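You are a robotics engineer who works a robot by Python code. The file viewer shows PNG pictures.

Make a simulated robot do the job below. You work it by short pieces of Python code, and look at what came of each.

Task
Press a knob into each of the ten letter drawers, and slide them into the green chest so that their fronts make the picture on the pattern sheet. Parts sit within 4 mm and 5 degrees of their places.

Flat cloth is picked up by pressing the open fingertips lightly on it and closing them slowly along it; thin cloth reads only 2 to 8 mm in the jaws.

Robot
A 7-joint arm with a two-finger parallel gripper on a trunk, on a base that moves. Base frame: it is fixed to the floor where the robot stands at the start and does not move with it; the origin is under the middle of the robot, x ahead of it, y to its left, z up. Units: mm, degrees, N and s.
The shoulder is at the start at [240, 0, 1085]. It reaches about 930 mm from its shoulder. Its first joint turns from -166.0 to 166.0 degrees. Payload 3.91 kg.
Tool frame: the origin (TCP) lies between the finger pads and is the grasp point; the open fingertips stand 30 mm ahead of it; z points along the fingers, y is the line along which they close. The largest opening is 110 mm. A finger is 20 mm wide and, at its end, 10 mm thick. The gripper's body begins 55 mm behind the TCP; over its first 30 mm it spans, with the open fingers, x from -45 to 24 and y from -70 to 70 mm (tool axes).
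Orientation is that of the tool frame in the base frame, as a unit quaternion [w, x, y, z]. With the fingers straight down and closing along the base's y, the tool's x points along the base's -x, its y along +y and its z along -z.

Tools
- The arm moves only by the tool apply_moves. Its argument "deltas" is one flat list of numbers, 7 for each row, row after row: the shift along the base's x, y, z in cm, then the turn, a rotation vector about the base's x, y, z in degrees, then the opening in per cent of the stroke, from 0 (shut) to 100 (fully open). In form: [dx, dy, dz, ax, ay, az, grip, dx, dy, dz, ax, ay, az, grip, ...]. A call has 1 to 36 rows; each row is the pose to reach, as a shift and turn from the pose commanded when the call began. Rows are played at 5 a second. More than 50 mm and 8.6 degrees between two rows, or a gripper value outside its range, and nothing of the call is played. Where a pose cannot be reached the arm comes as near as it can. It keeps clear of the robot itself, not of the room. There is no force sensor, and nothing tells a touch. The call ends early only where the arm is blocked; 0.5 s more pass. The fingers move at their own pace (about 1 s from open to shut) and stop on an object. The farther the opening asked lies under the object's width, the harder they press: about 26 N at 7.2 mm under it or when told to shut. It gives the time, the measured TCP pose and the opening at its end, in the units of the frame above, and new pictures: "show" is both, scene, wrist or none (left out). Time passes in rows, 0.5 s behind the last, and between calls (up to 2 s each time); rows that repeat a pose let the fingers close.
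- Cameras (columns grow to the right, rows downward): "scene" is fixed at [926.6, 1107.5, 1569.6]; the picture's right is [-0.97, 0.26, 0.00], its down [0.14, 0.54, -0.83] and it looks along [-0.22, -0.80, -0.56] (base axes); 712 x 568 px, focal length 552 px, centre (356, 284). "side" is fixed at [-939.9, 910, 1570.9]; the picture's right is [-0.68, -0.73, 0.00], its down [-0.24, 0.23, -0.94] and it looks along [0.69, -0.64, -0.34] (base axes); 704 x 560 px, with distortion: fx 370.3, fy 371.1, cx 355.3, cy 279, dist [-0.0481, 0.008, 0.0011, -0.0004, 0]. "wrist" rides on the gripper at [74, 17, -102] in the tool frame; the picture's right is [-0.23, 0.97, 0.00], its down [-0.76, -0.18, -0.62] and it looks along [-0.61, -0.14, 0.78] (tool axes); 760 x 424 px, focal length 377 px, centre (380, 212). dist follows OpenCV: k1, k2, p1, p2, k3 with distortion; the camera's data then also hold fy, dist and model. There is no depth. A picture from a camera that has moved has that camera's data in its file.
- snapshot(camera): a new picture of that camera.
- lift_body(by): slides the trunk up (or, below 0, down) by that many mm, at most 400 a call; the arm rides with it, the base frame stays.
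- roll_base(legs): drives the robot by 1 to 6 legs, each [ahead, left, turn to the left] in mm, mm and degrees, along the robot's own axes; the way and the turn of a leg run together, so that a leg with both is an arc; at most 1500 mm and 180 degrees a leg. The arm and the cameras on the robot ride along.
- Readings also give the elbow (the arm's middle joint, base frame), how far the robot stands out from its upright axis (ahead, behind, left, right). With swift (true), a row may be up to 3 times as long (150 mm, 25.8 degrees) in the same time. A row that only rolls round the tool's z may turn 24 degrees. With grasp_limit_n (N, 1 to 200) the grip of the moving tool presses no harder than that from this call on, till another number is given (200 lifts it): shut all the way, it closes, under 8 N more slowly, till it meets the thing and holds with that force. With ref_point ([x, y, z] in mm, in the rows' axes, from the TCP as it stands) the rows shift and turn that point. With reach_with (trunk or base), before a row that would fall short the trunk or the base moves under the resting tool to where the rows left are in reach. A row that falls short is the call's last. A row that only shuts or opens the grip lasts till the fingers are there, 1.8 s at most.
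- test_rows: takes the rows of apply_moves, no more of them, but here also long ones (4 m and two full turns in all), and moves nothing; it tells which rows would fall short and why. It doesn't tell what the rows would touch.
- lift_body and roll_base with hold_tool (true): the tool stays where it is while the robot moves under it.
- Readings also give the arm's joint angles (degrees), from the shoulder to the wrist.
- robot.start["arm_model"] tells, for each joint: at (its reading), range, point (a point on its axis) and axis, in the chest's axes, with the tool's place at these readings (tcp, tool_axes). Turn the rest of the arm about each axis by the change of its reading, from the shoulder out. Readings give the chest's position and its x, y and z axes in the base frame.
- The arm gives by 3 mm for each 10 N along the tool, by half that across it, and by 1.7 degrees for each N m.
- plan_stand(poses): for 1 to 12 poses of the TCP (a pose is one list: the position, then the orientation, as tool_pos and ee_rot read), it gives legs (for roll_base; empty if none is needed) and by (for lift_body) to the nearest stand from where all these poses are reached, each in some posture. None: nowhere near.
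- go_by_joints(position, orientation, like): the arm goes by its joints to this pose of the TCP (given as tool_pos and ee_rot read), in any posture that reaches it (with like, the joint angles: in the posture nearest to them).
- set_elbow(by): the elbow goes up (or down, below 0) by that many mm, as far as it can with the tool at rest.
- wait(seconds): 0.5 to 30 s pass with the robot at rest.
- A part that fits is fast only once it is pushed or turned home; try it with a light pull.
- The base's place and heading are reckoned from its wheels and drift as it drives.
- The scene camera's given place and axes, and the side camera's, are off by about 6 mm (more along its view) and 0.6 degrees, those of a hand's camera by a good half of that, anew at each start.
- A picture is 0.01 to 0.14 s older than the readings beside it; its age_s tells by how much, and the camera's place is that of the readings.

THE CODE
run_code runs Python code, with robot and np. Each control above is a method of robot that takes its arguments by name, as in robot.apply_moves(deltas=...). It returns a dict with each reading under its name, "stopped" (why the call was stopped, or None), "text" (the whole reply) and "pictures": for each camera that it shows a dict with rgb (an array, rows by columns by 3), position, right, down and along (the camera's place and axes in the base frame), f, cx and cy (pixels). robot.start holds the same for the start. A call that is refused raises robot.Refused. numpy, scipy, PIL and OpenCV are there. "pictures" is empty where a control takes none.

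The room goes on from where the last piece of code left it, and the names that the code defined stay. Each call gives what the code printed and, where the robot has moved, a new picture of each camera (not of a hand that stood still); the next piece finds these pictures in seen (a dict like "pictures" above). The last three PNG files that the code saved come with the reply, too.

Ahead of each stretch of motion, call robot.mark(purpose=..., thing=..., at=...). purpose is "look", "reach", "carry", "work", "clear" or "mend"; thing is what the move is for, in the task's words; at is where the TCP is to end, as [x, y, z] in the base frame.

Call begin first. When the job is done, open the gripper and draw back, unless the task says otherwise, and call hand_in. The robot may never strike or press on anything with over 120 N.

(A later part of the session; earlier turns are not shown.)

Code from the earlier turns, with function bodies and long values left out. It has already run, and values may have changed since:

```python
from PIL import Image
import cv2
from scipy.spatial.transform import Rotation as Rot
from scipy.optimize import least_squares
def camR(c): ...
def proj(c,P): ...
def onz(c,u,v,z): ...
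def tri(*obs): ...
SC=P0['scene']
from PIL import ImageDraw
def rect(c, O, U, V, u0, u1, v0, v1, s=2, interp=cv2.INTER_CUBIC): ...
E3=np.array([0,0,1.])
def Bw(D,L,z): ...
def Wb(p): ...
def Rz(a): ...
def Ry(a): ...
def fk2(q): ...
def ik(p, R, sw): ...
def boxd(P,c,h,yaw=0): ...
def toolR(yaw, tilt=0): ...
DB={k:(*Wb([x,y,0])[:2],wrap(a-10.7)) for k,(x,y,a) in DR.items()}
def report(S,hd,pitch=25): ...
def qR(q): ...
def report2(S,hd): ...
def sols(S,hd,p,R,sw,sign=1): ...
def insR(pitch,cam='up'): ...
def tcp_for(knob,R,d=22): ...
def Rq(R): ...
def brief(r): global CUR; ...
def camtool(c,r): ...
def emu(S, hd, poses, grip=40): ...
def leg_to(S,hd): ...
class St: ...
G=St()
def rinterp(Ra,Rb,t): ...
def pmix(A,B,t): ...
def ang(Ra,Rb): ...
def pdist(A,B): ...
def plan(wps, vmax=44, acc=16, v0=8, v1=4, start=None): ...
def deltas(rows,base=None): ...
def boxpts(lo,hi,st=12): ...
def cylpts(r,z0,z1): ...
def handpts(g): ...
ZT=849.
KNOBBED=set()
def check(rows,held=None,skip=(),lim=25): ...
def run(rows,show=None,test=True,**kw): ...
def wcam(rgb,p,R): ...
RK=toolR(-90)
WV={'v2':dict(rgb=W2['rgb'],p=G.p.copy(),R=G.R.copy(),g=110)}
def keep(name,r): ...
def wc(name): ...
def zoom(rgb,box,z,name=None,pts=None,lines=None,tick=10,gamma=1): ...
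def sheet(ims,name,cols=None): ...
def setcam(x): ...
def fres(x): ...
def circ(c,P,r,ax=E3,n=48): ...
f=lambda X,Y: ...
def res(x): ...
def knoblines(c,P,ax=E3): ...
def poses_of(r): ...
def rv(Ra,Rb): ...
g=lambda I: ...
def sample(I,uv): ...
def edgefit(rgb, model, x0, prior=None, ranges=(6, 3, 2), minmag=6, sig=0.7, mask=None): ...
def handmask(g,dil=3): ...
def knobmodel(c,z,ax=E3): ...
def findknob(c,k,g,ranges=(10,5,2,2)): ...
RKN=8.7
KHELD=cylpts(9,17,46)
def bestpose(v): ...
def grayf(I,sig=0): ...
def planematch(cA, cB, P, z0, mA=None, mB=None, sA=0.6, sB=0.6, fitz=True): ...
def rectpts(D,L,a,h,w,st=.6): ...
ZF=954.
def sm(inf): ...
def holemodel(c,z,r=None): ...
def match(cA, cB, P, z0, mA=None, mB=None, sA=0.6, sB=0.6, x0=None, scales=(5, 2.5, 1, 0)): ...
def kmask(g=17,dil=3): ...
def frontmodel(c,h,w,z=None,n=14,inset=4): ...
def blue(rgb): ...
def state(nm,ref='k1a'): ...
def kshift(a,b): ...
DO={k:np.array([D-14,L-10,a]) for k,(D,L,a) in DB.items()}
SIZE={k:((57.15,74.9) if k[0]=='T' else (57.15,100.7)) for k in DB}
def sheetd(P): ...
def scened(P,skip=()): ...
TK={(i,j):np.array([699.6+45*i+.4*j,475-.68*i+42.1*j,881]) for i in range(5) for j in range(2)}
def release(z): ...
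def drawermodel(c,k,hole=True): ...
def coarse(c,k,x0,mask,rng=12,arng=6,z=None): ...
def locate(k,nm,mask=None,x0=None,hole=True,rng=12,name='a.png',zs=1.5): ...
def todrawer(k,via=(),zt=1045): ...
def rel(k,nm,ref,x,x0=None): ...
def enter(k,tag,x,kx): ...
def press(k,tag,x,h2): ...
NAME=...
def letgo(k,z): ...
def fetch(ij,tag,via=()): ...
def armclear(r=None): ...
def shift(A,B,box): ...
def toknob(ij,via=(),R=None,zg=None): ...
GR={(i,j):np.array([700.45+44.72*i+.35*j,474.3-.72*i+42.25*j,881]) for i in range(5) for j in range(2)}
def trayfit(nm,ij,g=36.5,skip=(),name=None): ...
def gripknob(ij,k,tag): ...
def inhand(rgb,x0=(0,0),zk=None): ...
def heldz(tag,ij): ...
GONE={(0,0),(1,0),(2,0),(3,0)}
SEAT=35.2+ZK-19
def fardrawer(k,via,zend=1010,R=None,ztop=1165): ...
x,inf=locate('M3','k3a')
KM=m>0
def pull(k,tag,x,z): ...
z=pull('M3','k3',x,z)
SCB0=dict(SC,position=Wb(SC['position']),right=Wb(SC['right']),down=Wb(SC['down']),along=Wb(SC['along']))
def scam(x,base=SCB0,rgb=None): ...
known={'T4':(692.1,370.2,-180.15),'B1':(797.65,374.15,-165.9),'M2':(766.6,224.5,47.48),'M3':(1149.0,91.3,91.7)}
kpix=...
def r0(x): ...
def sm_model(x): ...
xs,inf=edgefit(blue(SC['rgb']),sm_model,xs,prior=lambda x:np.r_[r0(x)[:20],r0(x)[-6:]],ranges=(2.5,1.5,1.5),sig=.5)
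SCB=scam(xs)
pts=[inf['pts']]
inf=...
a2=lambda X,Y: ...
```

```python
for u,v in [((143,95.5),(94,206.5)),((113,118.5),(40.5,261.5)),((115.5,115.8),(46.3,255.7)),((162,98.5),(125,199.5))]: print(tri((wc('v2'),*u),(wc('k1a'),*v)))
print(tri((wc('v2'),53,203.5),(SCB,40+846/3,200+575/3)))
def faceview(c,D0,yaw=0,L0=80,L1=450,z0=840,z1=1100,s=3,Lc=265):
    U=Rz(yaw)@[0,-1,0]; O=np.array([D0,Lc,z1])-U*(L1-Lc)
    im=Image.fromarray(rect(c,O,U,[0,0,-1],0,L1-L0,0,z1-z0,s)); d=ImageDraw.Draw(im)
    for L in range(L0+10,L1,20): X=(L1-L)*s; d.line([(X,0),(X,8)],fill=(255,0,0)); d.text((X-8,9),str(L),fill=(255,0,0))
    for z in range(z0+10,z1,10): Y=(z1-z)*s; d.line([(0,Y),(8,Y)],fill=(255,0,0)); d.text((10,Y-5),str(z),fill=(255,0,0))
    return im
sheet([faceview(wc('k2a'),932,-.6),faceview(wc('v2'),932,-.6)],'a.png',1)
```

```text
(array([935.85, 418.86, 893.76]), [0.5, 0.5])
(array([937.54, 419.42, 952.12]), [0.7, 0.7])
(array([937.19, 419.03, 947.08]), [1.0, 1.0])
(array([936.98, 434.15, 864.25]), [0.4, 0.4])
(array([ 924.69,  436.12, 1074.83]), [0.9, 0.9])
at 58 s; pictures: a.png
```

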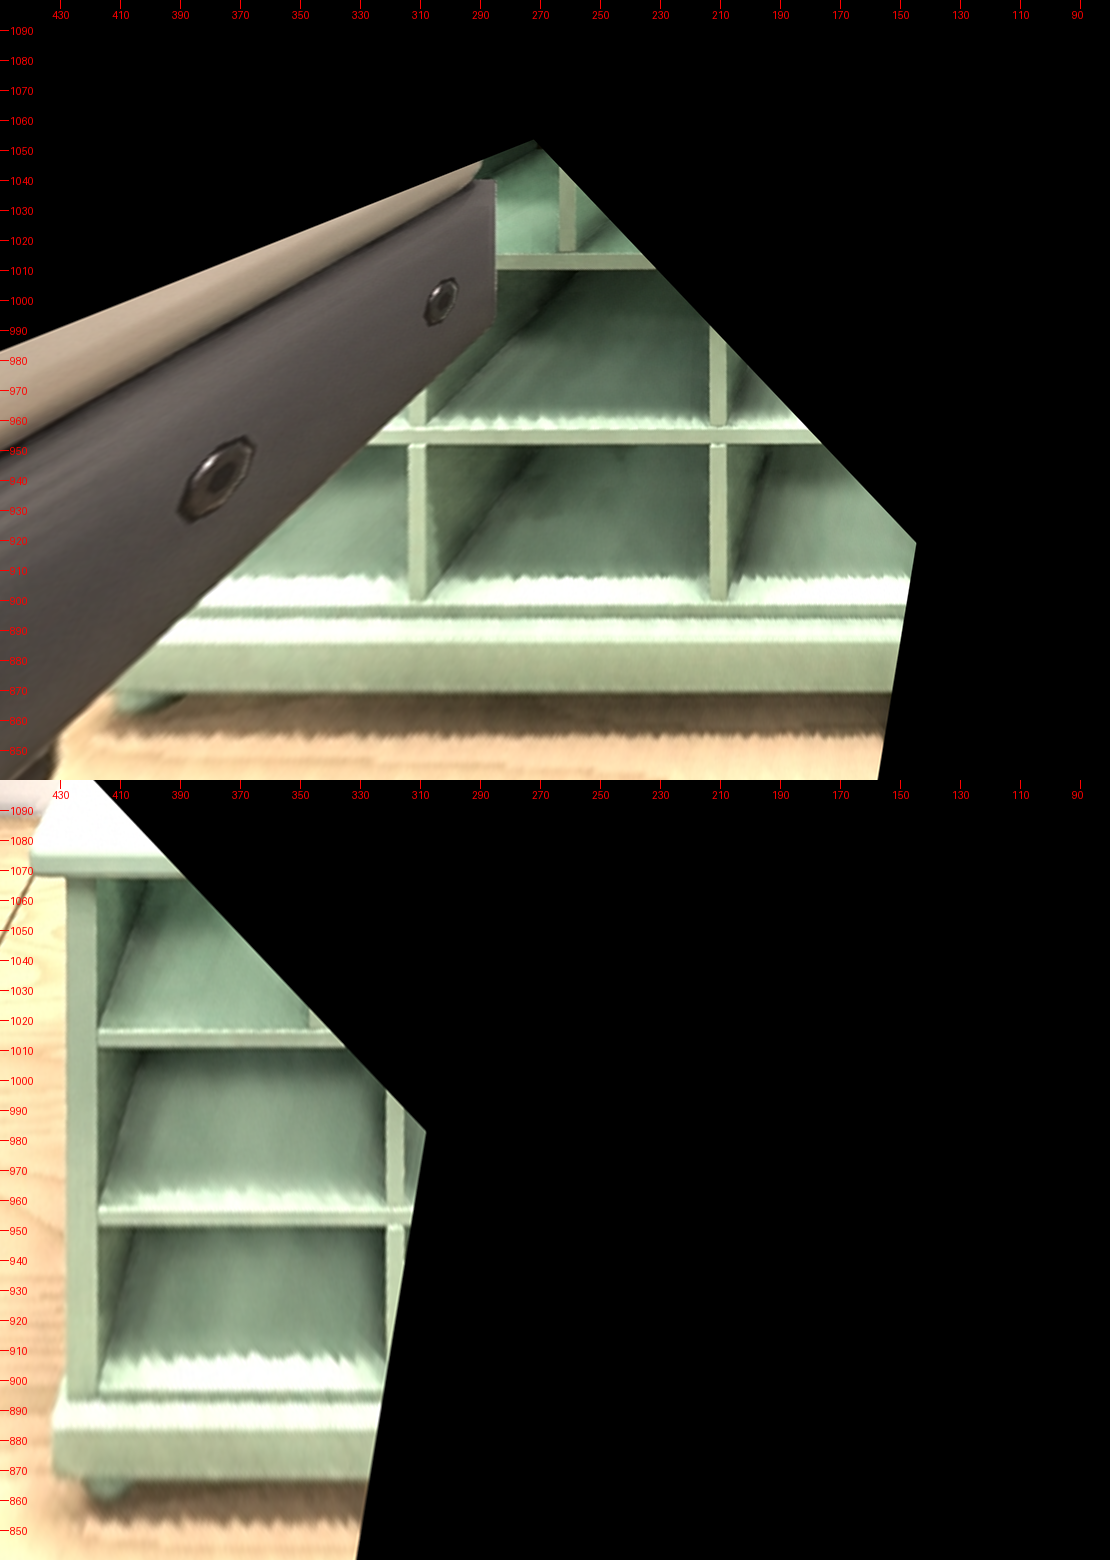

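```python
CHB=[[980,265,967],[58,174,118]]
def sheetd(P):
    a=np.degrees(np.arctan2(145,270)); q=np.abs((P-np.array([798,-160,985]))@Ry(a))-np.array([3,214,154])
    d=np.linalg.norm(np.maximum(q,0),axis=-1)+np.minimum(q.max(-1),0)
    return np.minimum(d,np.minimum(boxd(P,[845,-160,900],[72,150,50]),boxd(P,[855,-160,980],[35,150,70])))
def scened(P,skip=()):
    o={'table':boxd(P,[948,0,ZT-20],[306,2000,20]),'chest':np.minimum(boxd(P,[980,265,1080],[58,174,6]),boxd(P,[984,265,962],[53,168,113])),'sheet':sheetd(P),'wall':1246+(P[...,1]+350)/72-P[...,0],'bookend':boxd(P,[1051,255,950],[8,125,100]),
       'sheet2':np.minimum(boxd(P,[1205,-637,1030],[50,205,185]),boxd(P,[1145,-637,950],[100,205,100])),'tray':boxd(P,[789,495,857],[113,42,8])}
    for k,(D,L,a) in DO.items():
        o[k]=boxd(P,[D,L,(ZT+ZF)/2],[SIZE[k][0]/2,SIZE[k][1]/2,(ZF-ZT)/2],a)
        if k in KNOBBED: o[k]=np.minimum(o[k],boxd(P,[D,L,ZF+9],[9,9,10]))
    return {k:v.min() for k,v in o.items() if k not in skip}
HBODY=np.vstack([boxpts([-24,-52,-100],[24,52,-55]),boxpts([-46,-25,-90],[-24,25,-53]),boxpts([60,-5,-125],[92,39,-92]),cylpts(40,-165,-100),cylpts(62,-250,-165)])
RIMH=16.2
H=St(); H.zk=17.5; H.ax=np.array([0,0,-1.]); H.kx=0.
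def inhand(rgb,x0=0.):
    c=wcam(rgb,np.zeros(3),np.eye(3)); ax=H.ax; lat=np.cross(ax,[0,1,0]); lat*=np.sign(lat[0])
    def m(x):
        P=np.array([0,0,H.zk])+x[0]*lat; v=c['position']-P; v-=ax*(v@ax); v/=np.linalg.norm(v); w=np.cross(ax,v)
        def arc(a): a=np.radians(a)[:,None]; return P+RKN*(v*np.cos(a)+w*np.sin(a))
        A=np.arange(140,221,4.)
        return proj(c,arc(A)),proj(c,arc(A+1)),np.zeros(len(A))
    x,inf=edgefit(rgb,m,[x0],ranges=(3,2,1.5)); return float(x[0]),np.array([0,0,H.zk])+x[0]*lat
def toknob(ij,via=(),R=None,zk=17.5,g=33):
    R=RK if R is None else R; k=TK[ij]-zk*R[:,2]
    zt=1030 if not via else via[0][2]-30
    w=[((G.p[0],G.p[1],zt),G.R,g,40 if not via else 80)]+[(v,rinterp(G.R,R,(i+1)/(len(via)+1)),g,120) for i,v in enumerate(via)]+[((k[0],k[1],1030 if not via else via[-1][2]-60),R,g,60 if not via else 100),(k,R,g)]
    rows=plan(w); print('clear',check(rows[2:],skip=('table',)))
    return rows
def takeknob(ij,tag,k,zk=17.5,g=33):
    R=G.R; p=k-zk*R[:,2]; assert np.linalg.norm(p-G.p)<6 and abs(k[2]-881)<3
    r=run([(p,R,g-4.),(p,R,0.)],show='wrist'); keep(tag+'g',r); assert 15<r['grip_width']<18
    GONE.add(ij); H.zk=zk; H.ax=R.T@E3; H.kx=inhand(WV[tag+'g']['rgb'])[0]; print('in hand',H.kx)
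def liftknob(k,tag):
    robot.mark(purpose='carry',thing='knob to the drawer '+NAME[k],at=Bw(*DO[k][:2],988).tolist())
    p=G.p.copy(); return [(p+[0,0,z],G.R,0.) for z in (2,5,10,18)]
def carry(k,tag,via,ztop=1165,R=None,gap=22,zfirst=1110):
    D,L,a=DO[k]; R=G.R if R is None else R; pre=liftknob(k,tag); st=pre[-1]
    e=np.array([D,L,ZF+RIMH+gap])-H.zk*R[:,2]
    w=[((st[0][0],st[0][1],zfirst),G.R,0,110)]+[(v,rinterp(G.R,R,(i+1)/(len(via)+1)),0,120) for i,v in enumerate(via)]+[((e[0],e[1],ztop),R,0,90),(e,R,0)]
    rows=pre+plan(w,v0=16,acc=13,start=st); print('clear',check(rows,KHELD,skip=('tray','table')))
    r=run(rows,show='wrist'); keep(tag+'a',r); print(armclear()); assert r['grip_width']>15
def enter(k,tag,x):
    R=G.R; H.kx,pk=inhand(WV[tag+'a']['rgb'],H.kx); off=R@pk; print(' in hand',H.kx)
    p=np.array([x[0],x[1],x[3]+RIMH+11])-off
    r=run(plan([(p,R,0)],vmax=10,v0=5,v1=3),show='wrist'); keep(tag+'b',r)
    h,d,e=rel(k,tag+'b',tag+'a',x); print(' over hole: off',h[:2]-(G.p+off)[:2],'gap',(G.p+off)[2]-h[2]-RIMH,'match',d,e); assert e<.55 and np.linalg.norm(h[:2]-(G.p+off)[:2])<4.5
    q=h+[0,0,RIMH]-off
    robot.mark(purpose='work',thing='press the knob into the drawer '+NAME[k],at=Bw(*q).tolist())
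    r=run([(q+[0,0,z],R,0) for z in (9.5,7,4.5,2)],show='wrist'); keep(tag+'c',r)
    h2,d,e=rel(k,tag+'c',tag+'a',x); gap=(G.p+off)[2]-h2[2]-RIMH; H.off=off
    print(' entered: off',h2[:2]-(G.p+off)[:2],'gap',gap,'match',d,e,'knob',inhand(WV[tag+'c']['rgb'],H.kx)[0])
    return h2,gap
def press(k,tag,x,h2):
    q=G.p.copy(); z=h2[2]+RIMH-H.off[2]; R=G.R
    r=run([(np.array([q[0],q[1],z+dz]),R,0) for dz in (-.5,-3,-5.5)],show='wrist'); keep(tag+'p',r)
    h3,d,e=rel(k,tag+'p',tag+'a',x,x0=[0,0,-5,0]); gap=(G.p+H.off)[2]-h3[2]-RIMH; print(' pressed: gap',gap,'overtravel',h2[2]-h3[2],'match',d,e,'knob',inhand(WV[tag+'p']['rgb'],H.kx)[0])
    DO[k]=np.array([h3[0],h3[1],x[2]+d[3]]); KNOBBED.add(k)
    sheet([zoom(WV[tag+n]['rgb'],(340,105,425,200),4.5,gamma=.7) for n in 'abcp'],'b.png')
    return z+gap,gap
def pull(k,tag,x,z):
    q=G.p.copy()
    r=run([(np.array([q[0],q[1],z+dz]),G.R,0) for dz in (-1,2,3.5)],show='wrist'); keep(tag+'q',r)
    h,d,e=rel(k,tag+'q',tag+'a',x,x0=[0,0,2,0]); print(' pulled: gap',(G.p+H.off)[2]-h[2]-RIMH,d,e)
def fetch(ij,tag,via=(),R=None,zk=17.5,g=33,skip=()):
    robot.mark(purpose='reach',thing='next knob',at=Bw(*TK[ij][:2],899).tolist())
    r=run(toknob(ij,via,R,zk,g),show='wrist'); keep(tag+'d',r)
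    k,inf=trayfit(tag+'d',ij,g*1.1,skip=skip); assert inf['inl']>25
    takeknob(ij,tag,k,zk,g)
TK={k:v+[-.3,-1,-.3] for k,v in GR.items()}
letgo('M3',z-.3)
fetch((4,1),'k4',via=[(960,370,1165)])
carry('T1','k4',[(975,440,1160),(1110,355,1140)],ztop=1090)
x,inf=locate('T1','k4a')
```

```text
t 58.4 n 2 stopped None cmd [1149.1    90.76  988.47] err [-2.09  1.18 -0.37] rot [-0.02 -0.16 -0.15] grip 36.4 elbow [ 822.  256. 1211.] sz 1149.9 q [-12, 101, 96, 80, 78, 86, 58]
clear {'M3': (23, 0), 'chest': (14, 11), 'tray': (3, 19)}
t 63.2 n 22 stopped None cmd [879.38 512.67 898.2 ] err [-1.14  1.51 -1.1 ] rot [-0.02 -0.16 -0.15] grip 36.4 elbow [ 539.  382. 1138.] sz 1149.0 q [-62, 89, 96, 81, 90, 84, 106]
tray [ 1.57 -1.45  0.36] {'n': 138, 'N': 456, 'med': 0.37, 'inl': 107} knob [881.39 512.16 881.36] off [ 2.01 -0.51] {'n': 49, 'N': 56, 'med': 0.28, 'inl': 45}
t 63.9 n 2 stopped None cmd [881.39 512.16 898.86] err [-1.8   1.66 -0.56] rot [-0.02 -0.16 -0.15] grip 16.3 elbow [ 543.  382. 1141.] sz 1149.0 q [-62, 89, 96, 81, 90, 84, 106]
in hand 0.04604630191321472
clear {'chest': (15, 11), 'wall': (11, 21), 'T1': (10, 21)}
t 68.6 n 22 stopped None cmd [1183.45  314.66 1009.7 ] err [-1.13  0.71 -0.7 ] rot [-0.02 -0.16 -0.15] grip 16.2 elbow [ 825.  257. 1193.] sz 1148.9 q [-12, 97, 94, 43, 82, 92, 94]
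({'upper': ('chest', 100), 'elbow': ('chest', 73), 'fore': ('wall', 26)}, 'swivel', -83, 'dist', 696, array([ 554.,   21., 1149.]))
T1 front [1184.81  311.54    8.14  954.14] {'n': 57, 'N': 114, 'med': 0.19, 'inl': 49}
at 69 s; pictures: scene, wrist, side, a.png
```

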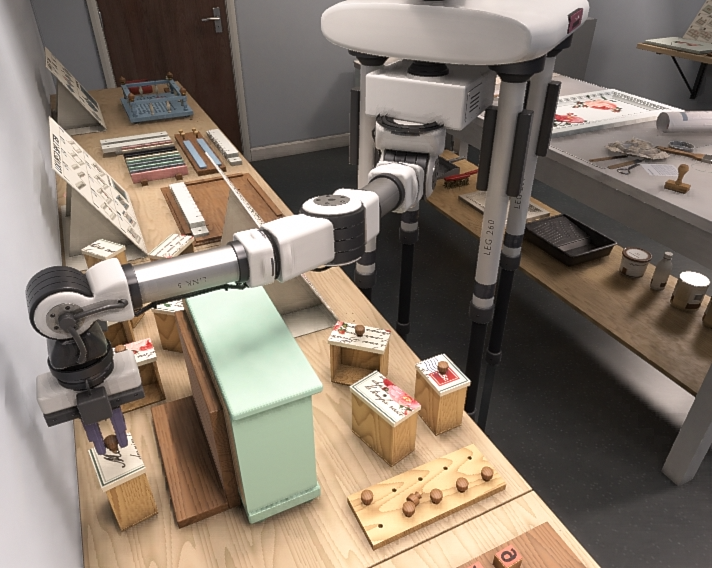

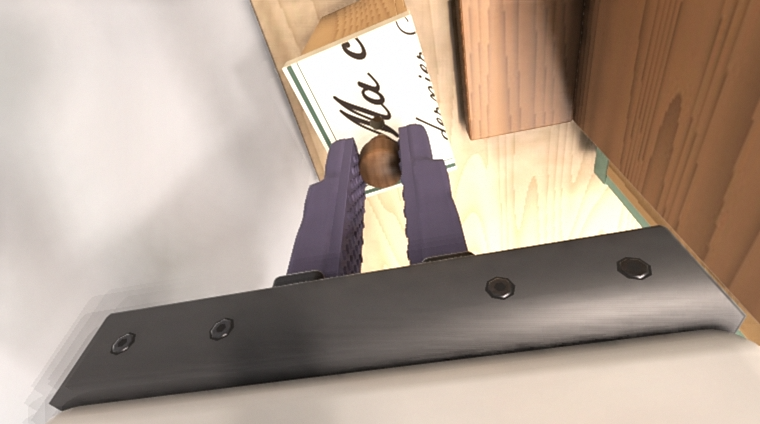

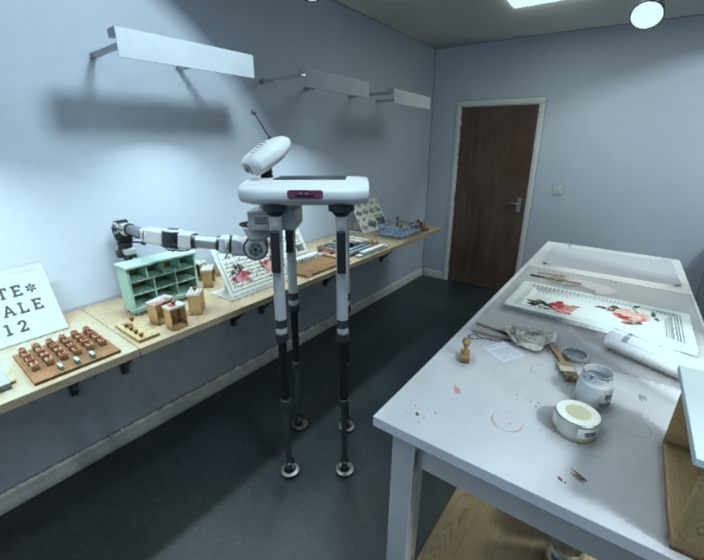

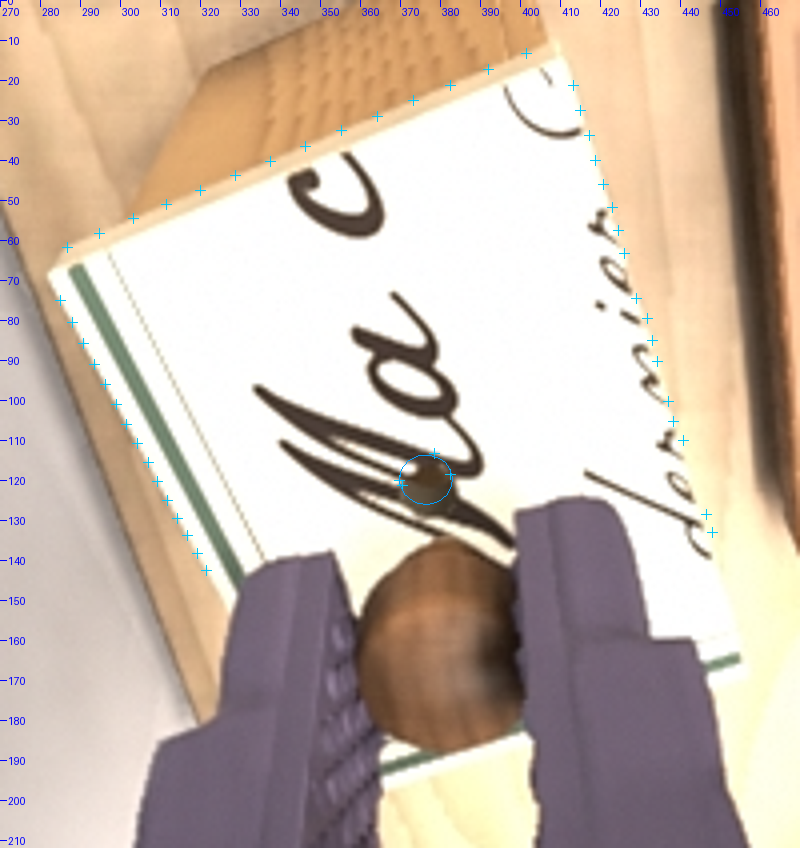

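```python
def white(rgb):
    b=np.asarray(rgb)[...,2].astype(float); return np.repeat((255*(b/255)**2.6)[...,None],3,2)
blue0=blue; blue=white
for k,nm in(('T4','k1b'),('B1','k1b'),('M2','k2a'),('M3','k3a')):
    c=wc(nm); x0=np.r_[{'T4':[691.55,369.81,179.83],'B1':[797.19,373.87,-165.83],'M2':[767,222.8,47.48],'M3':[1150.21,91.08,91.76]}[k],{'T4':955.45,'B1':955.4,'M2':954.67,'M3':954.6}[k]]
    f_,inf=edgefit(white(c['rgb']),frontmodel(c,None,None,x0[3]),[*x0[:3],*SIZE[k]],ranges=(2,1.5),mask=KM,prior=lambda x:[(x[3]-57)/5,(x[4]-SIZE[k][1])/5]); print(k,f_,sm(inf))
x,inf=locate('T1','k4a',x0=np.array([1184.8,312.8,8.14,954]))
zoom(WV['k4a']['rgb'],(355,100,400,145),16,'b.png',lines=[circ(wc('k4a'),[x[0],x[1],x[3]],3)],gamma=.6)
```

```text
T4 [691.56 369.77 179.78  57.05  74.74] {'n': 45, 'N': 84, 'med': 0.14, 'inl': 43}
B1 [ 797.16  373.81 -165.88   57.04  100.51] {'n': 79, 'N': 84, 'med': 0.15, 'inl': 74}
M2 [766.93 222.7   47.53  56.78 100.69] {'n': 43, 'N': 84, 'med': 0.11, 'inl': 39}
M3 [1150.06   90.69   91.78   56.79   99.99] {'n': 58, 'N': 84, 'med': 0.07, 'inl': 58}
T1 front [1184.68  313.1     7.96  954.07] {'n': 67, 'N': 114, 'med': 0.21, 'inl': 54}
at 69 s; pictures: a.png, b.png
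```

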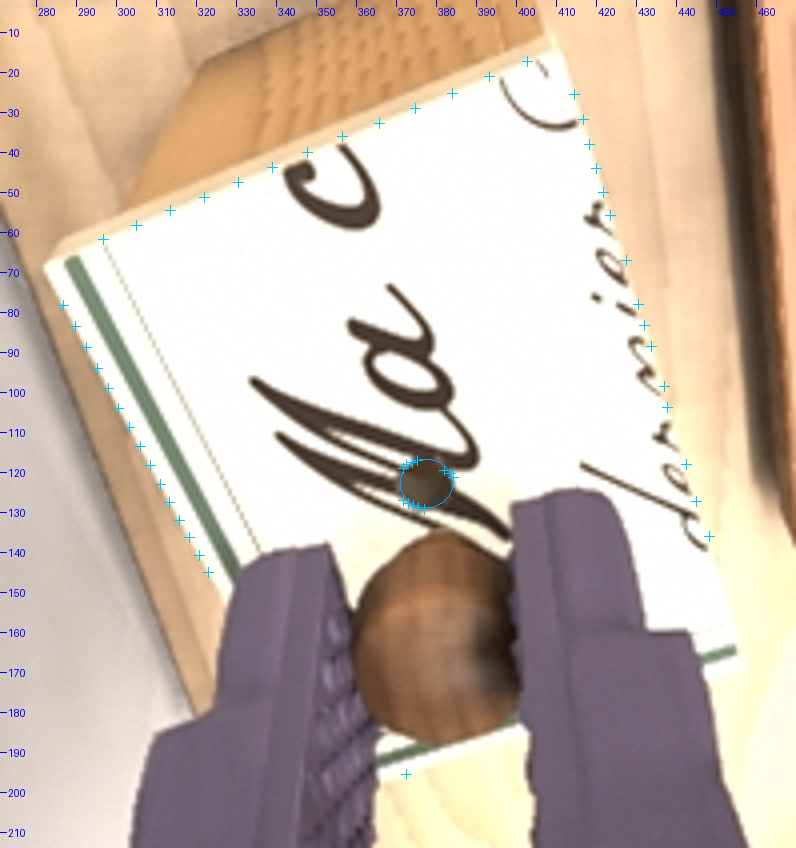

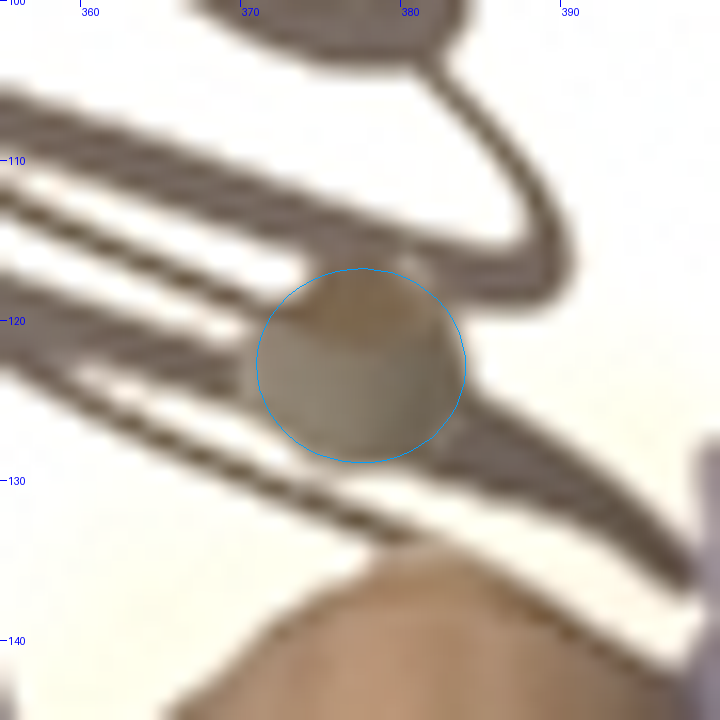

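```python
SIZE={k:((56.9,74.6) if k[0]=='T' else (56.9,100.4)) for k in DB}
x,inf=locate('T1','k4a',x0=x,name=None)
h2,gap=enter('T1','k4',x)
if gap<3.3: z,gap=press('T1','k4',x,h2)
```

```text
T1 front [1184.6   312.79    7.97  954.76] {'n': 67, 'N': 114, 'med': 0.19, 'inl': 55}
 in hand 0.04064191174180609
t 69.5 n 3 stopped None cmd [1184.6   312.83  999.46] err [ 0.8   1.14 -0.36] rot [-0.02 -0.16 -0.15] grip 16.2 elbow [ 830.  256. 1184.] sz 1149.0 q [-11, 96, 94, 42, 82, 92, 94]
 over hole: off [-1.61  0.78] gap 11.19553300050477 match [-1.61  0.78 -0.2  -0.06] 0.24
t 70.8 n 4 stopped None cmd [1183.    313.62  990.26] err [-1.48  0.78  0.34] rot [-0.02 -0.16 -0.15] grip 16.2 elbow [ 822.  260. 1184.] sz 1149.0 q [-12, 96, 94, 44, 83, 91, 93]
 entered: off [-0.19 -0.68] gap 0.6473621117295814 match [-1.8   0.11  1.16  0.  ] 0.43 knob 0.02381626335693016
t 71.6 n 3 stopped None cmd [1183.    313.62  984.11] err [-1.54  0.49  4.69] rot [ 0.19 -0.59 -0.15] grip 16.2 elbow [ 822.  261. 1183.] sz 1149.2 q [-12, 96, 94, 45, 83, 90, 93]
 pressed: gap -0.5283878078120772 overtravel 4.971612192187877 match [-1.89  0.14 -3.81 -0.06] 0.32 knob 0.021810758309511097
at 72 s; pictures: scene, wrist, side, b.png
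```

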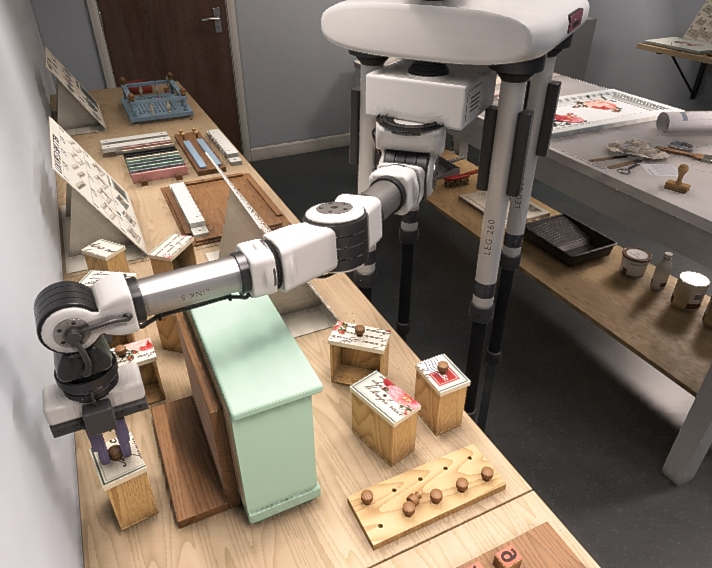

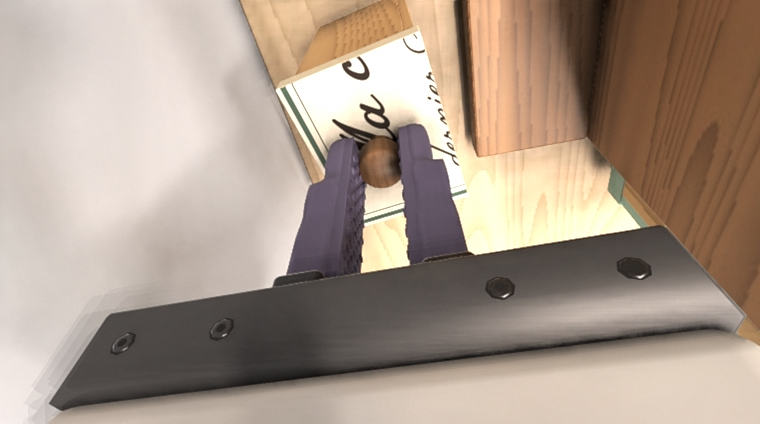

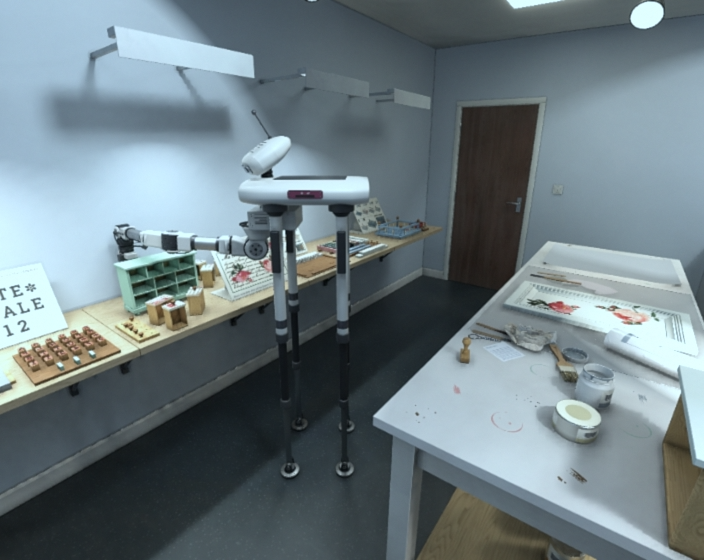

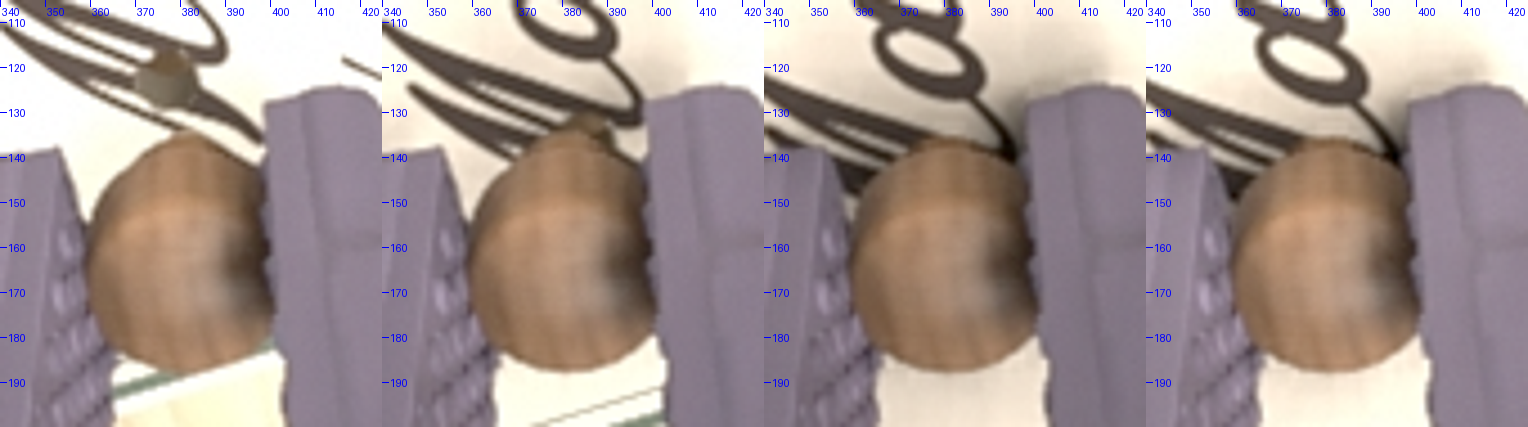

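```python
def predict(p,R,sw,S=None,hd=35):
    S=np.array([555,21,1149.]) if S is None else np.array(S,float); Rh=Rz(hd)
    q=[q for q in ik(Rh.T@(p-S),Rh.T@R,sw) if q[1]>0 and q[5]>0]
    if not q: return None
    _,_,E,W=fk2(q[0]); E=Rh@E+S;W=Rh@W+S; t=np.linspace(0,1,25)[:,None]; o=[]
    for nm,P,rad in(('upper',S+(E-S)*t,45),('elbow',E[None],72),('fore',E+(W-E)*t,48)):
        d=scened(P,('wall','sheet2')); k=min(d,key=d.get); o.append((k,round(d[k]-rad)))
    return o,E.round().tolist(),q[0].round().astype(int).tolist()
for k in('T3','B3','M1','B2','T2'):
    for tau in(0,-12):
        R=toolR(-90,tau); p=np.array([*DO[k][:2],970])-17.5*R[:,2]
        print(k,tau,[predict(p,R,sw)[0] for sw in(-85,-65)],predict(p,R,-65)[2], {a:round(b) for a,b in scened(handpts(33)@R.T+p,(k,)).items() if b<30})
```

```text
T3 0 [[('chest', 65), ('chest', 38), ('chest', 54)], [('sheet', 101), ('sheet', 95), ('chest', 92)]] [6, 108, 108, 75, 67, 79, 50] {'wall': 24}
T3 -12 [[('chest', 69), ('chest', 42), ('chest', 52)], [('sheet', 115), ('chest', 103), ('chest', 79)]] [1, 108, 108, 76, 57, 71, 56] {'wall': 24}
B3 0 [[('chest', 111), ('chest', 84), ('chest', 59)], [('sheet', 179), ('chest', 161), ('sheet', 84)]] [-14, 113, 101, 109, 70, 73, 35] {}
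B3 -12 [[('chest', 129), ('chest', 102), ('chest', 55)], [('sheet', 195), ('chest', 173), ('chest', 69)]] [-19, 113, 101, 109, 62, 64, 44] {}
M1 0 [[('sheet', 23), ('sheet', 13), ('sheet', 37)], [('sheet', 68), ('sheet', 59), ('sheet', 82)]] [20, 108, 109, 71, 67, 79, 40] {}
M1 -12 [[('sheet', 42), ('chest', 30), ('sheet', 49)], [('sheet', 79), ('sheet', 71), ('sheet', 86)]] [14, 108, 108, 75, 59, 69, 44] {}
B2 0 [[('sheet', 27), ('sheet', 17), ('sheet', 37)], [('sheet', 91), ('sheet', 84), ('sheet', 87)]] [19, 112, 103, 97, 69, 75, 13] {}
B2 -12 [[('sheet', 49), ('chest', 36), ('sheet', 36)], [('sheet', 103), ('sheet', 97), ('sheet', 83)]] [12, 112, 103, 103, 67, 62, 17] {}
T2 0 [[('sheet', 11), ('sheet', 1), ('sheet', 25)], [('sheet', 48), ('sheet', 36), ('sheet', 60)]] [41, 104, 111, 52, 66, 83, 37] {'sheet2': 27}
T2 -12 [[('sheet', 10), ('sheet', 3), ('sheet', 27)], [('sheet', 54), ('sheet', 45), ('sheet', 69)]] [33, 105, 110, 61, 59, 71, 38] {}
at 72 s; pictures: none, as the robot has not moved
```

```python
letgo('T1',z)
RT12=toolR(-90,-12)
robot.mark(purpose='reach',thing='next knob',at=Bw(*TK[(4,0)][:2],899).tolist())
k=TK[(4,0)]-18.5*RT12[:,2]
rows=plan([((G.p[0],G.p[1],1090),RK,33,60),((1110,355,1145),RK,33,100),((960,460,1160),toolR(-90,-6),33,100),((k[0],k[1]+8,1060),RT12,33,80),(k,RT12,33)]); print(check(rows[2:],skip=('table',)))
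r=run(rows,show='wrist'); keep('k5d',r)
k,inf=trayfit('k5d',(4,0),skip=((3,1),)); assert inf['inl']>25
zoom(WV['k5d']['rgb'],(260,100,660,290),4,'a.png',lines=knoblines(wc('k5d'),k))
```

```text
t 72.4 n 2 stopped None cmd [1183.    313.62  989.08] err [-1.82 -0.48 -0.78] rot [ 0.48 -0.05 -0.15] grip 36.3 elbow [ 821.  262. 1184.] sz 1148.9 q [-12, 96, 95, 45, 83, 91, 93]
{'wall': (12, 0), 'T1': (22, 0), 'chest': (16, 9), 'tray': (2, 16)}
t 76.6 n 19 stopped None cmd [879.03 474.27 898.8 ] err [-2.16  2.52 -2.5 ] rot [ 0.16 -0.28  0.01] grip 36.3 elbow [ 542.  384. 1123.] sz 1148.9 q [-63, 86, 93, 81, 82, 89, 107]
tray [ 1.13 -2.57  3.16] {'n': 205, 'N': 374, 'med': 0.31, 'inl': 157} knob [880.54 468.89 884.16] off [ 1.51 -5.37] {'n': 53, 'N': 56, 'med': 0.32, 'inl': 37}
at 77 s; pictures: scene, wrist, side, a.png
```

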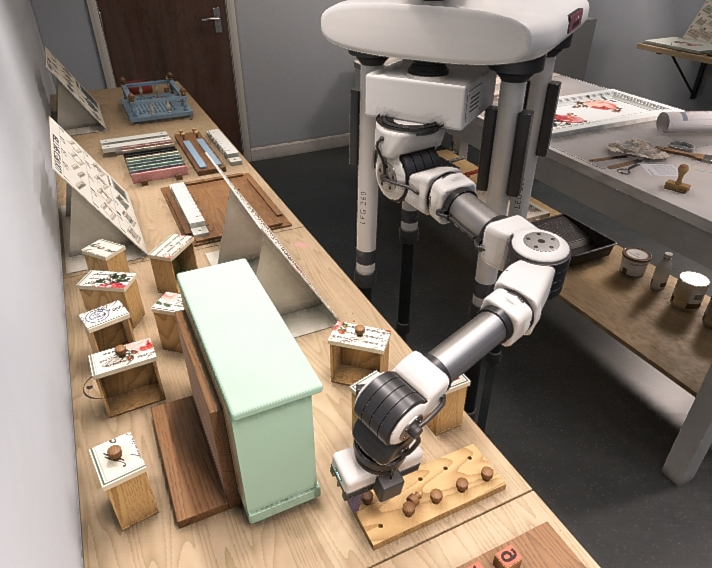

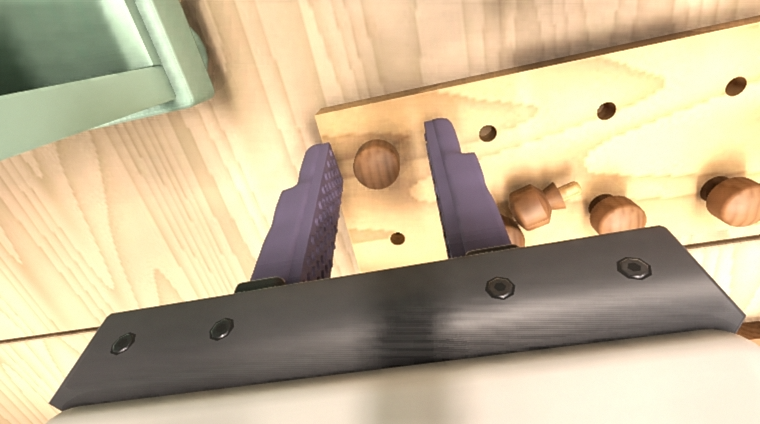

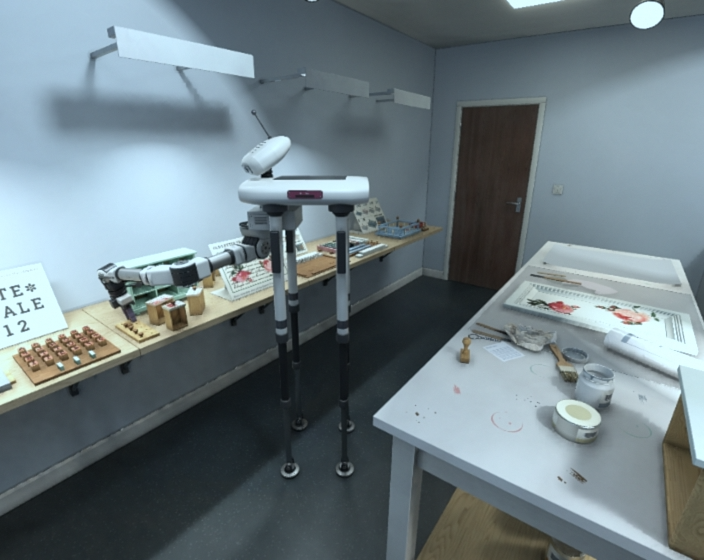

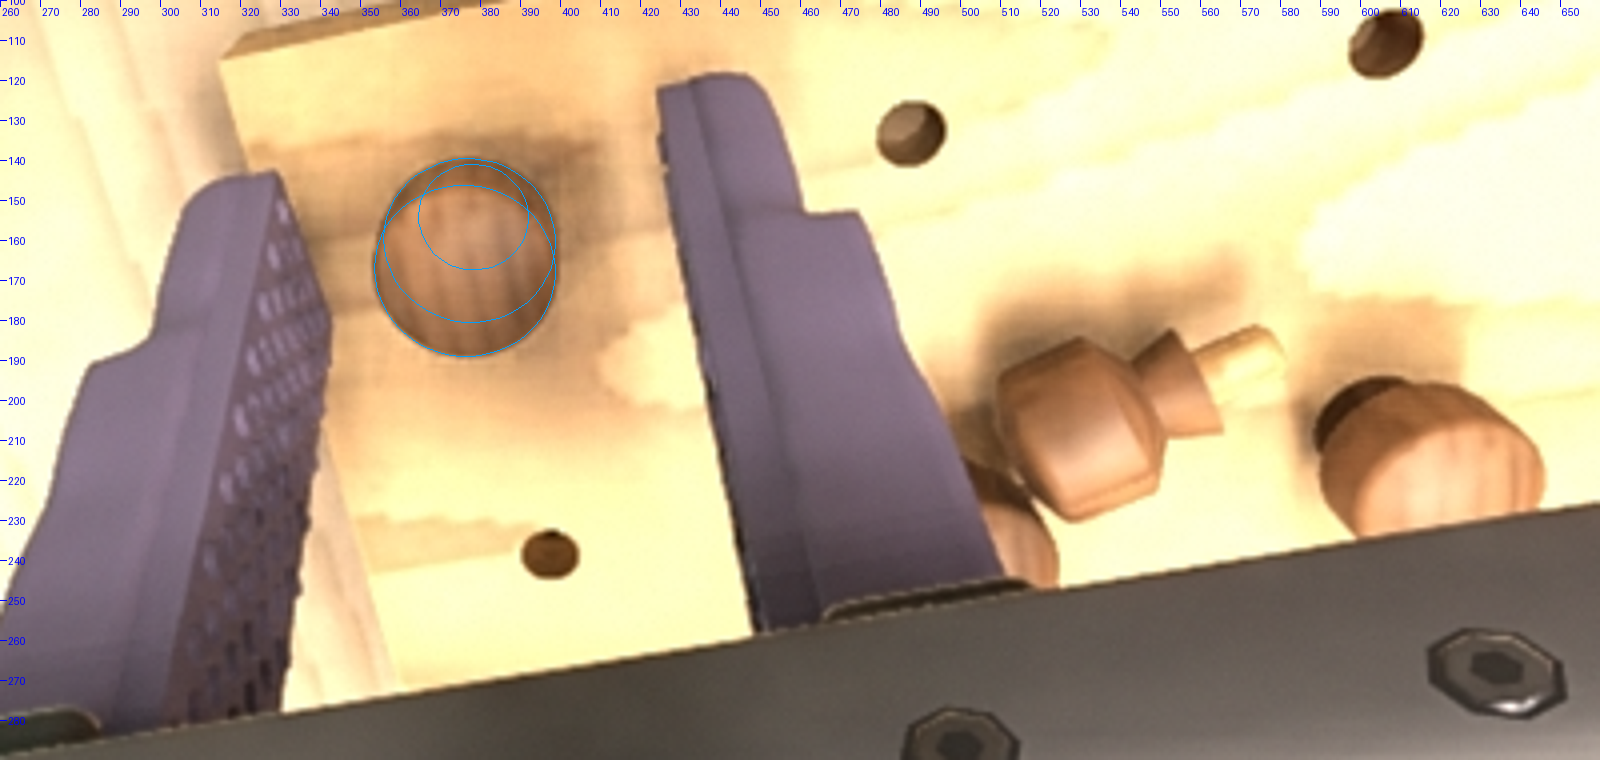

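```python
def takeknob(ij,tag,k,zk=17.5,g=33):
    R=G.R; p=k-zk*R[:,2]; assert np.linalg.norm(p-G.p)<7 and abs(k[2]-881)<4
    r=run([(p,R,g-4.),(p,R,0.)],show='wrist'); keep(tag+'g',r); assert 15<r['grip_width']<18
    GONE.add(ij); H.ax=R.T@E3
    c=wc(tag+'g'); m=KM.astype(np.uint8); D,L,a=DO['B1']; cs=np.array([[sx*31,sy*53,z] for sx in(1,-1) for sy in(1,-1) for z in(ZF,ZF-8)])@Rz(a).T+[D,L,0]
    if ((cs-c['position'])@c['along']).min()>3: cv2.fillConvexPoly(m,cv2.convexHull(np.clip(proj(c,cs),-5000,5000).astype(np.int32)),0)
    def model(x):
        o=[holemodel(c,(P+x)[2]-16.5,3.2)((P+x)[:2]) if key in GONE else knobmodel(c,(P+x)[2])((P+x)[:2]) for key,P in GR.items() if key!=ij]
        return [np.concatenate([a[i] for a in o]) for i in range(3)]
    x,inf=edgefit(c['rgb'],model,k-GR[ij],prior=lambda x:[(x[2]-k[2]+881)/1.5],ranges=(4,2,1.5),mask=m>0,minmag=10)
    H.zk=(p[2]-(881+x[2]+.3))/(-R[2,2]); H.kx=inhand(WV[tag+'g']['rgb'])[0]; print('in hand z',H.zk,'x',H.kx,sm(inf))
takeknob((4,0),'k5',k,18.5)
pre=liftknob('M1','k5'); st=pre[-1]; e=np.array([*DO['M1'][:2],ZF+RIMH+22])-H.zk*RT12[:,2]
rows=pre+plan([((st[0][0],st[0][1]+4,1150),RT12,0,80),((990,290,1180),RT12,0,120),((e[0],e[1],1165),RT12,0,60),((e[0],e[1],1110),RT12,0)],v0=16,acc=13,start=st); print(check(rows,KHELD,skip=('tray','table')))
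r=run(rows,show='wrist'); keep('k5v',r); print(armclear())
```

```text
t 77.5 n 2 stopped None cmd [880.54 472.74 902.26] err [-0.98  0.49 -1.16] rot [ 0.16 -0.28  0.01] grip 16.0 elbow [ 542.  382. 1128.] sz 1149.0 q [-62, 86, 93, 81, 82, 90, 107]
in hand z 20.076757274716964 x -0.7135508123470968 {'n': 176, 'N': 374, 'med': 0.35, 'inl': 133}
{'chest': (19, 10)}
t 83.6 n 29 stopped None cmd [1149.7  -169.66 1110.  ] err [-1.7  -0.35  0.6 ] rot [ 0.23 -0.38 -0.14] grip 16.0 elbow [ 884.  113. 1263.] sz 1149.2 q [13, 108, 90, 69, 65, 87, 42]
({'upper': ('sheet', 90), 'elbow': ('sheet', 81), 'fore': ('wall', 54)}, 'swivel', -79, 'dist', 633, array([ 554.,   22., 1149.]))
at 84 s; pictures: scene, wrist, side
```

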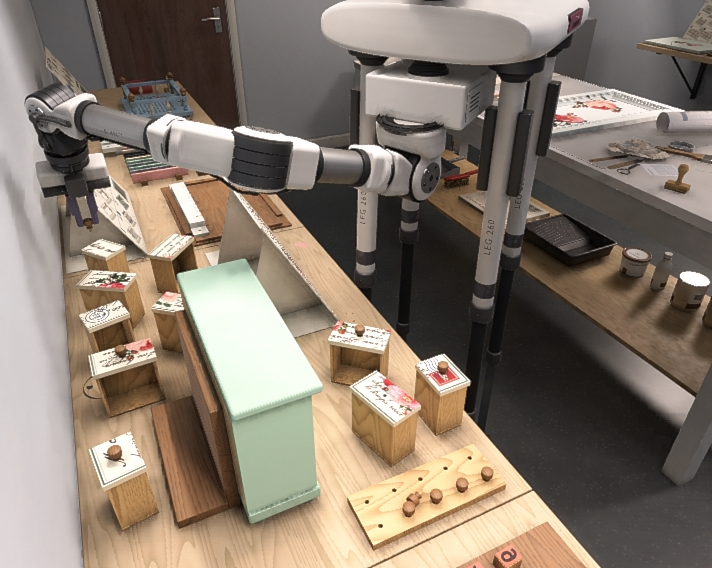

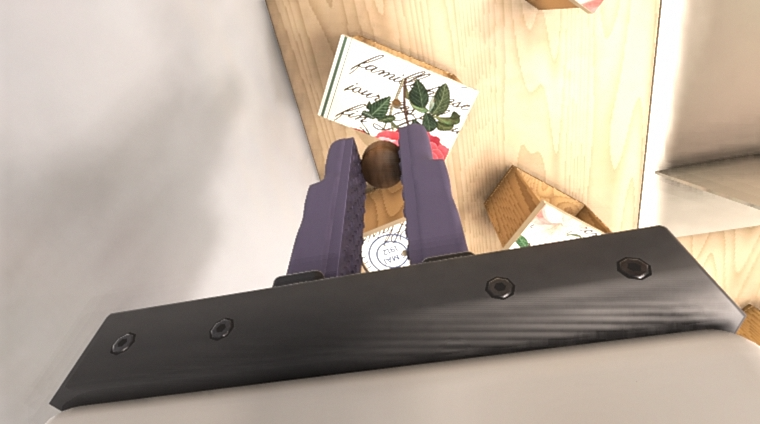

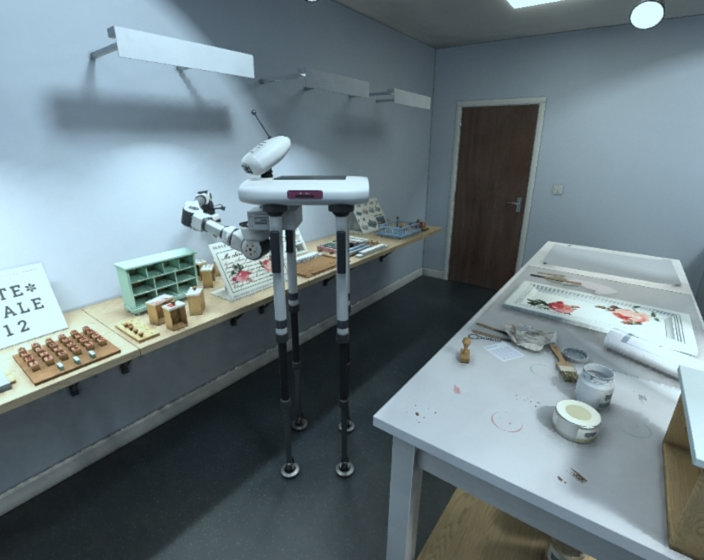

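```python
x,inf=locate('M1','k5v',name=None); DO['M1']=x[:3].copy()
r=robot.set_elbow(by=40); brief(r); print(armclear())
e=np.array([*DO['M1'][:2],ZF+RIMH+24])-H.zk*RT12[:,2]
r=run(plan([(e,RT12,0)]),show='wrist'); keep('k5a',r); print(armclear())
x,inf=locate('M1','k5a',rng=6)
```

```text
M1 front [1145.06 -171.23 -123.76  956.64] {'n': 86, 'N': 114, 'med': 0.13, 'inl': 84}
t 84.4 stopped None | tcp(bench) [1148.  -170.  1110.4] grip 16.0 | q [14.0, 116.2, 102.4, 69.2, 53.2, 80.2, 45.7] | elbow [ 872.73  102.65 1301.6 ] | chest [470.0, 52.4, 1149.3] [371.9, -53.0, 45.7]
({'upper': ('sheet', 118), 'elbow': ('sheet', 114), 'fore': ('wall', 54)}, 'swivel', -65, 'dist', 633, array([ 554.,   21., 1149.]))
t 85.9 n 6 stopped None cmd [1145.06 -167.06 1013.84] err [-1.67  0.17  1.36] rot [ 0.24 -0.22 -0.16] grip 16.0 elbow [ 885.  128. 1242.] sz 1148.8 q [11, 106, 100, 76, 64, 75, 41]
({'upper': ('sheet', 79), 'elbow': ('sheet', 70), 'fore': ('wall', 58)}, 'swivel', -72, 'dist', 611, array([ 554.,   22., 1149.]))
M1 front [1145.87 -171.28 -123.59  953.66] {'n': 55, 'N': 114, 'med': 0.15, 'inl': 49}
at 86 s; pictures: scene, wrist, side, a.png
```

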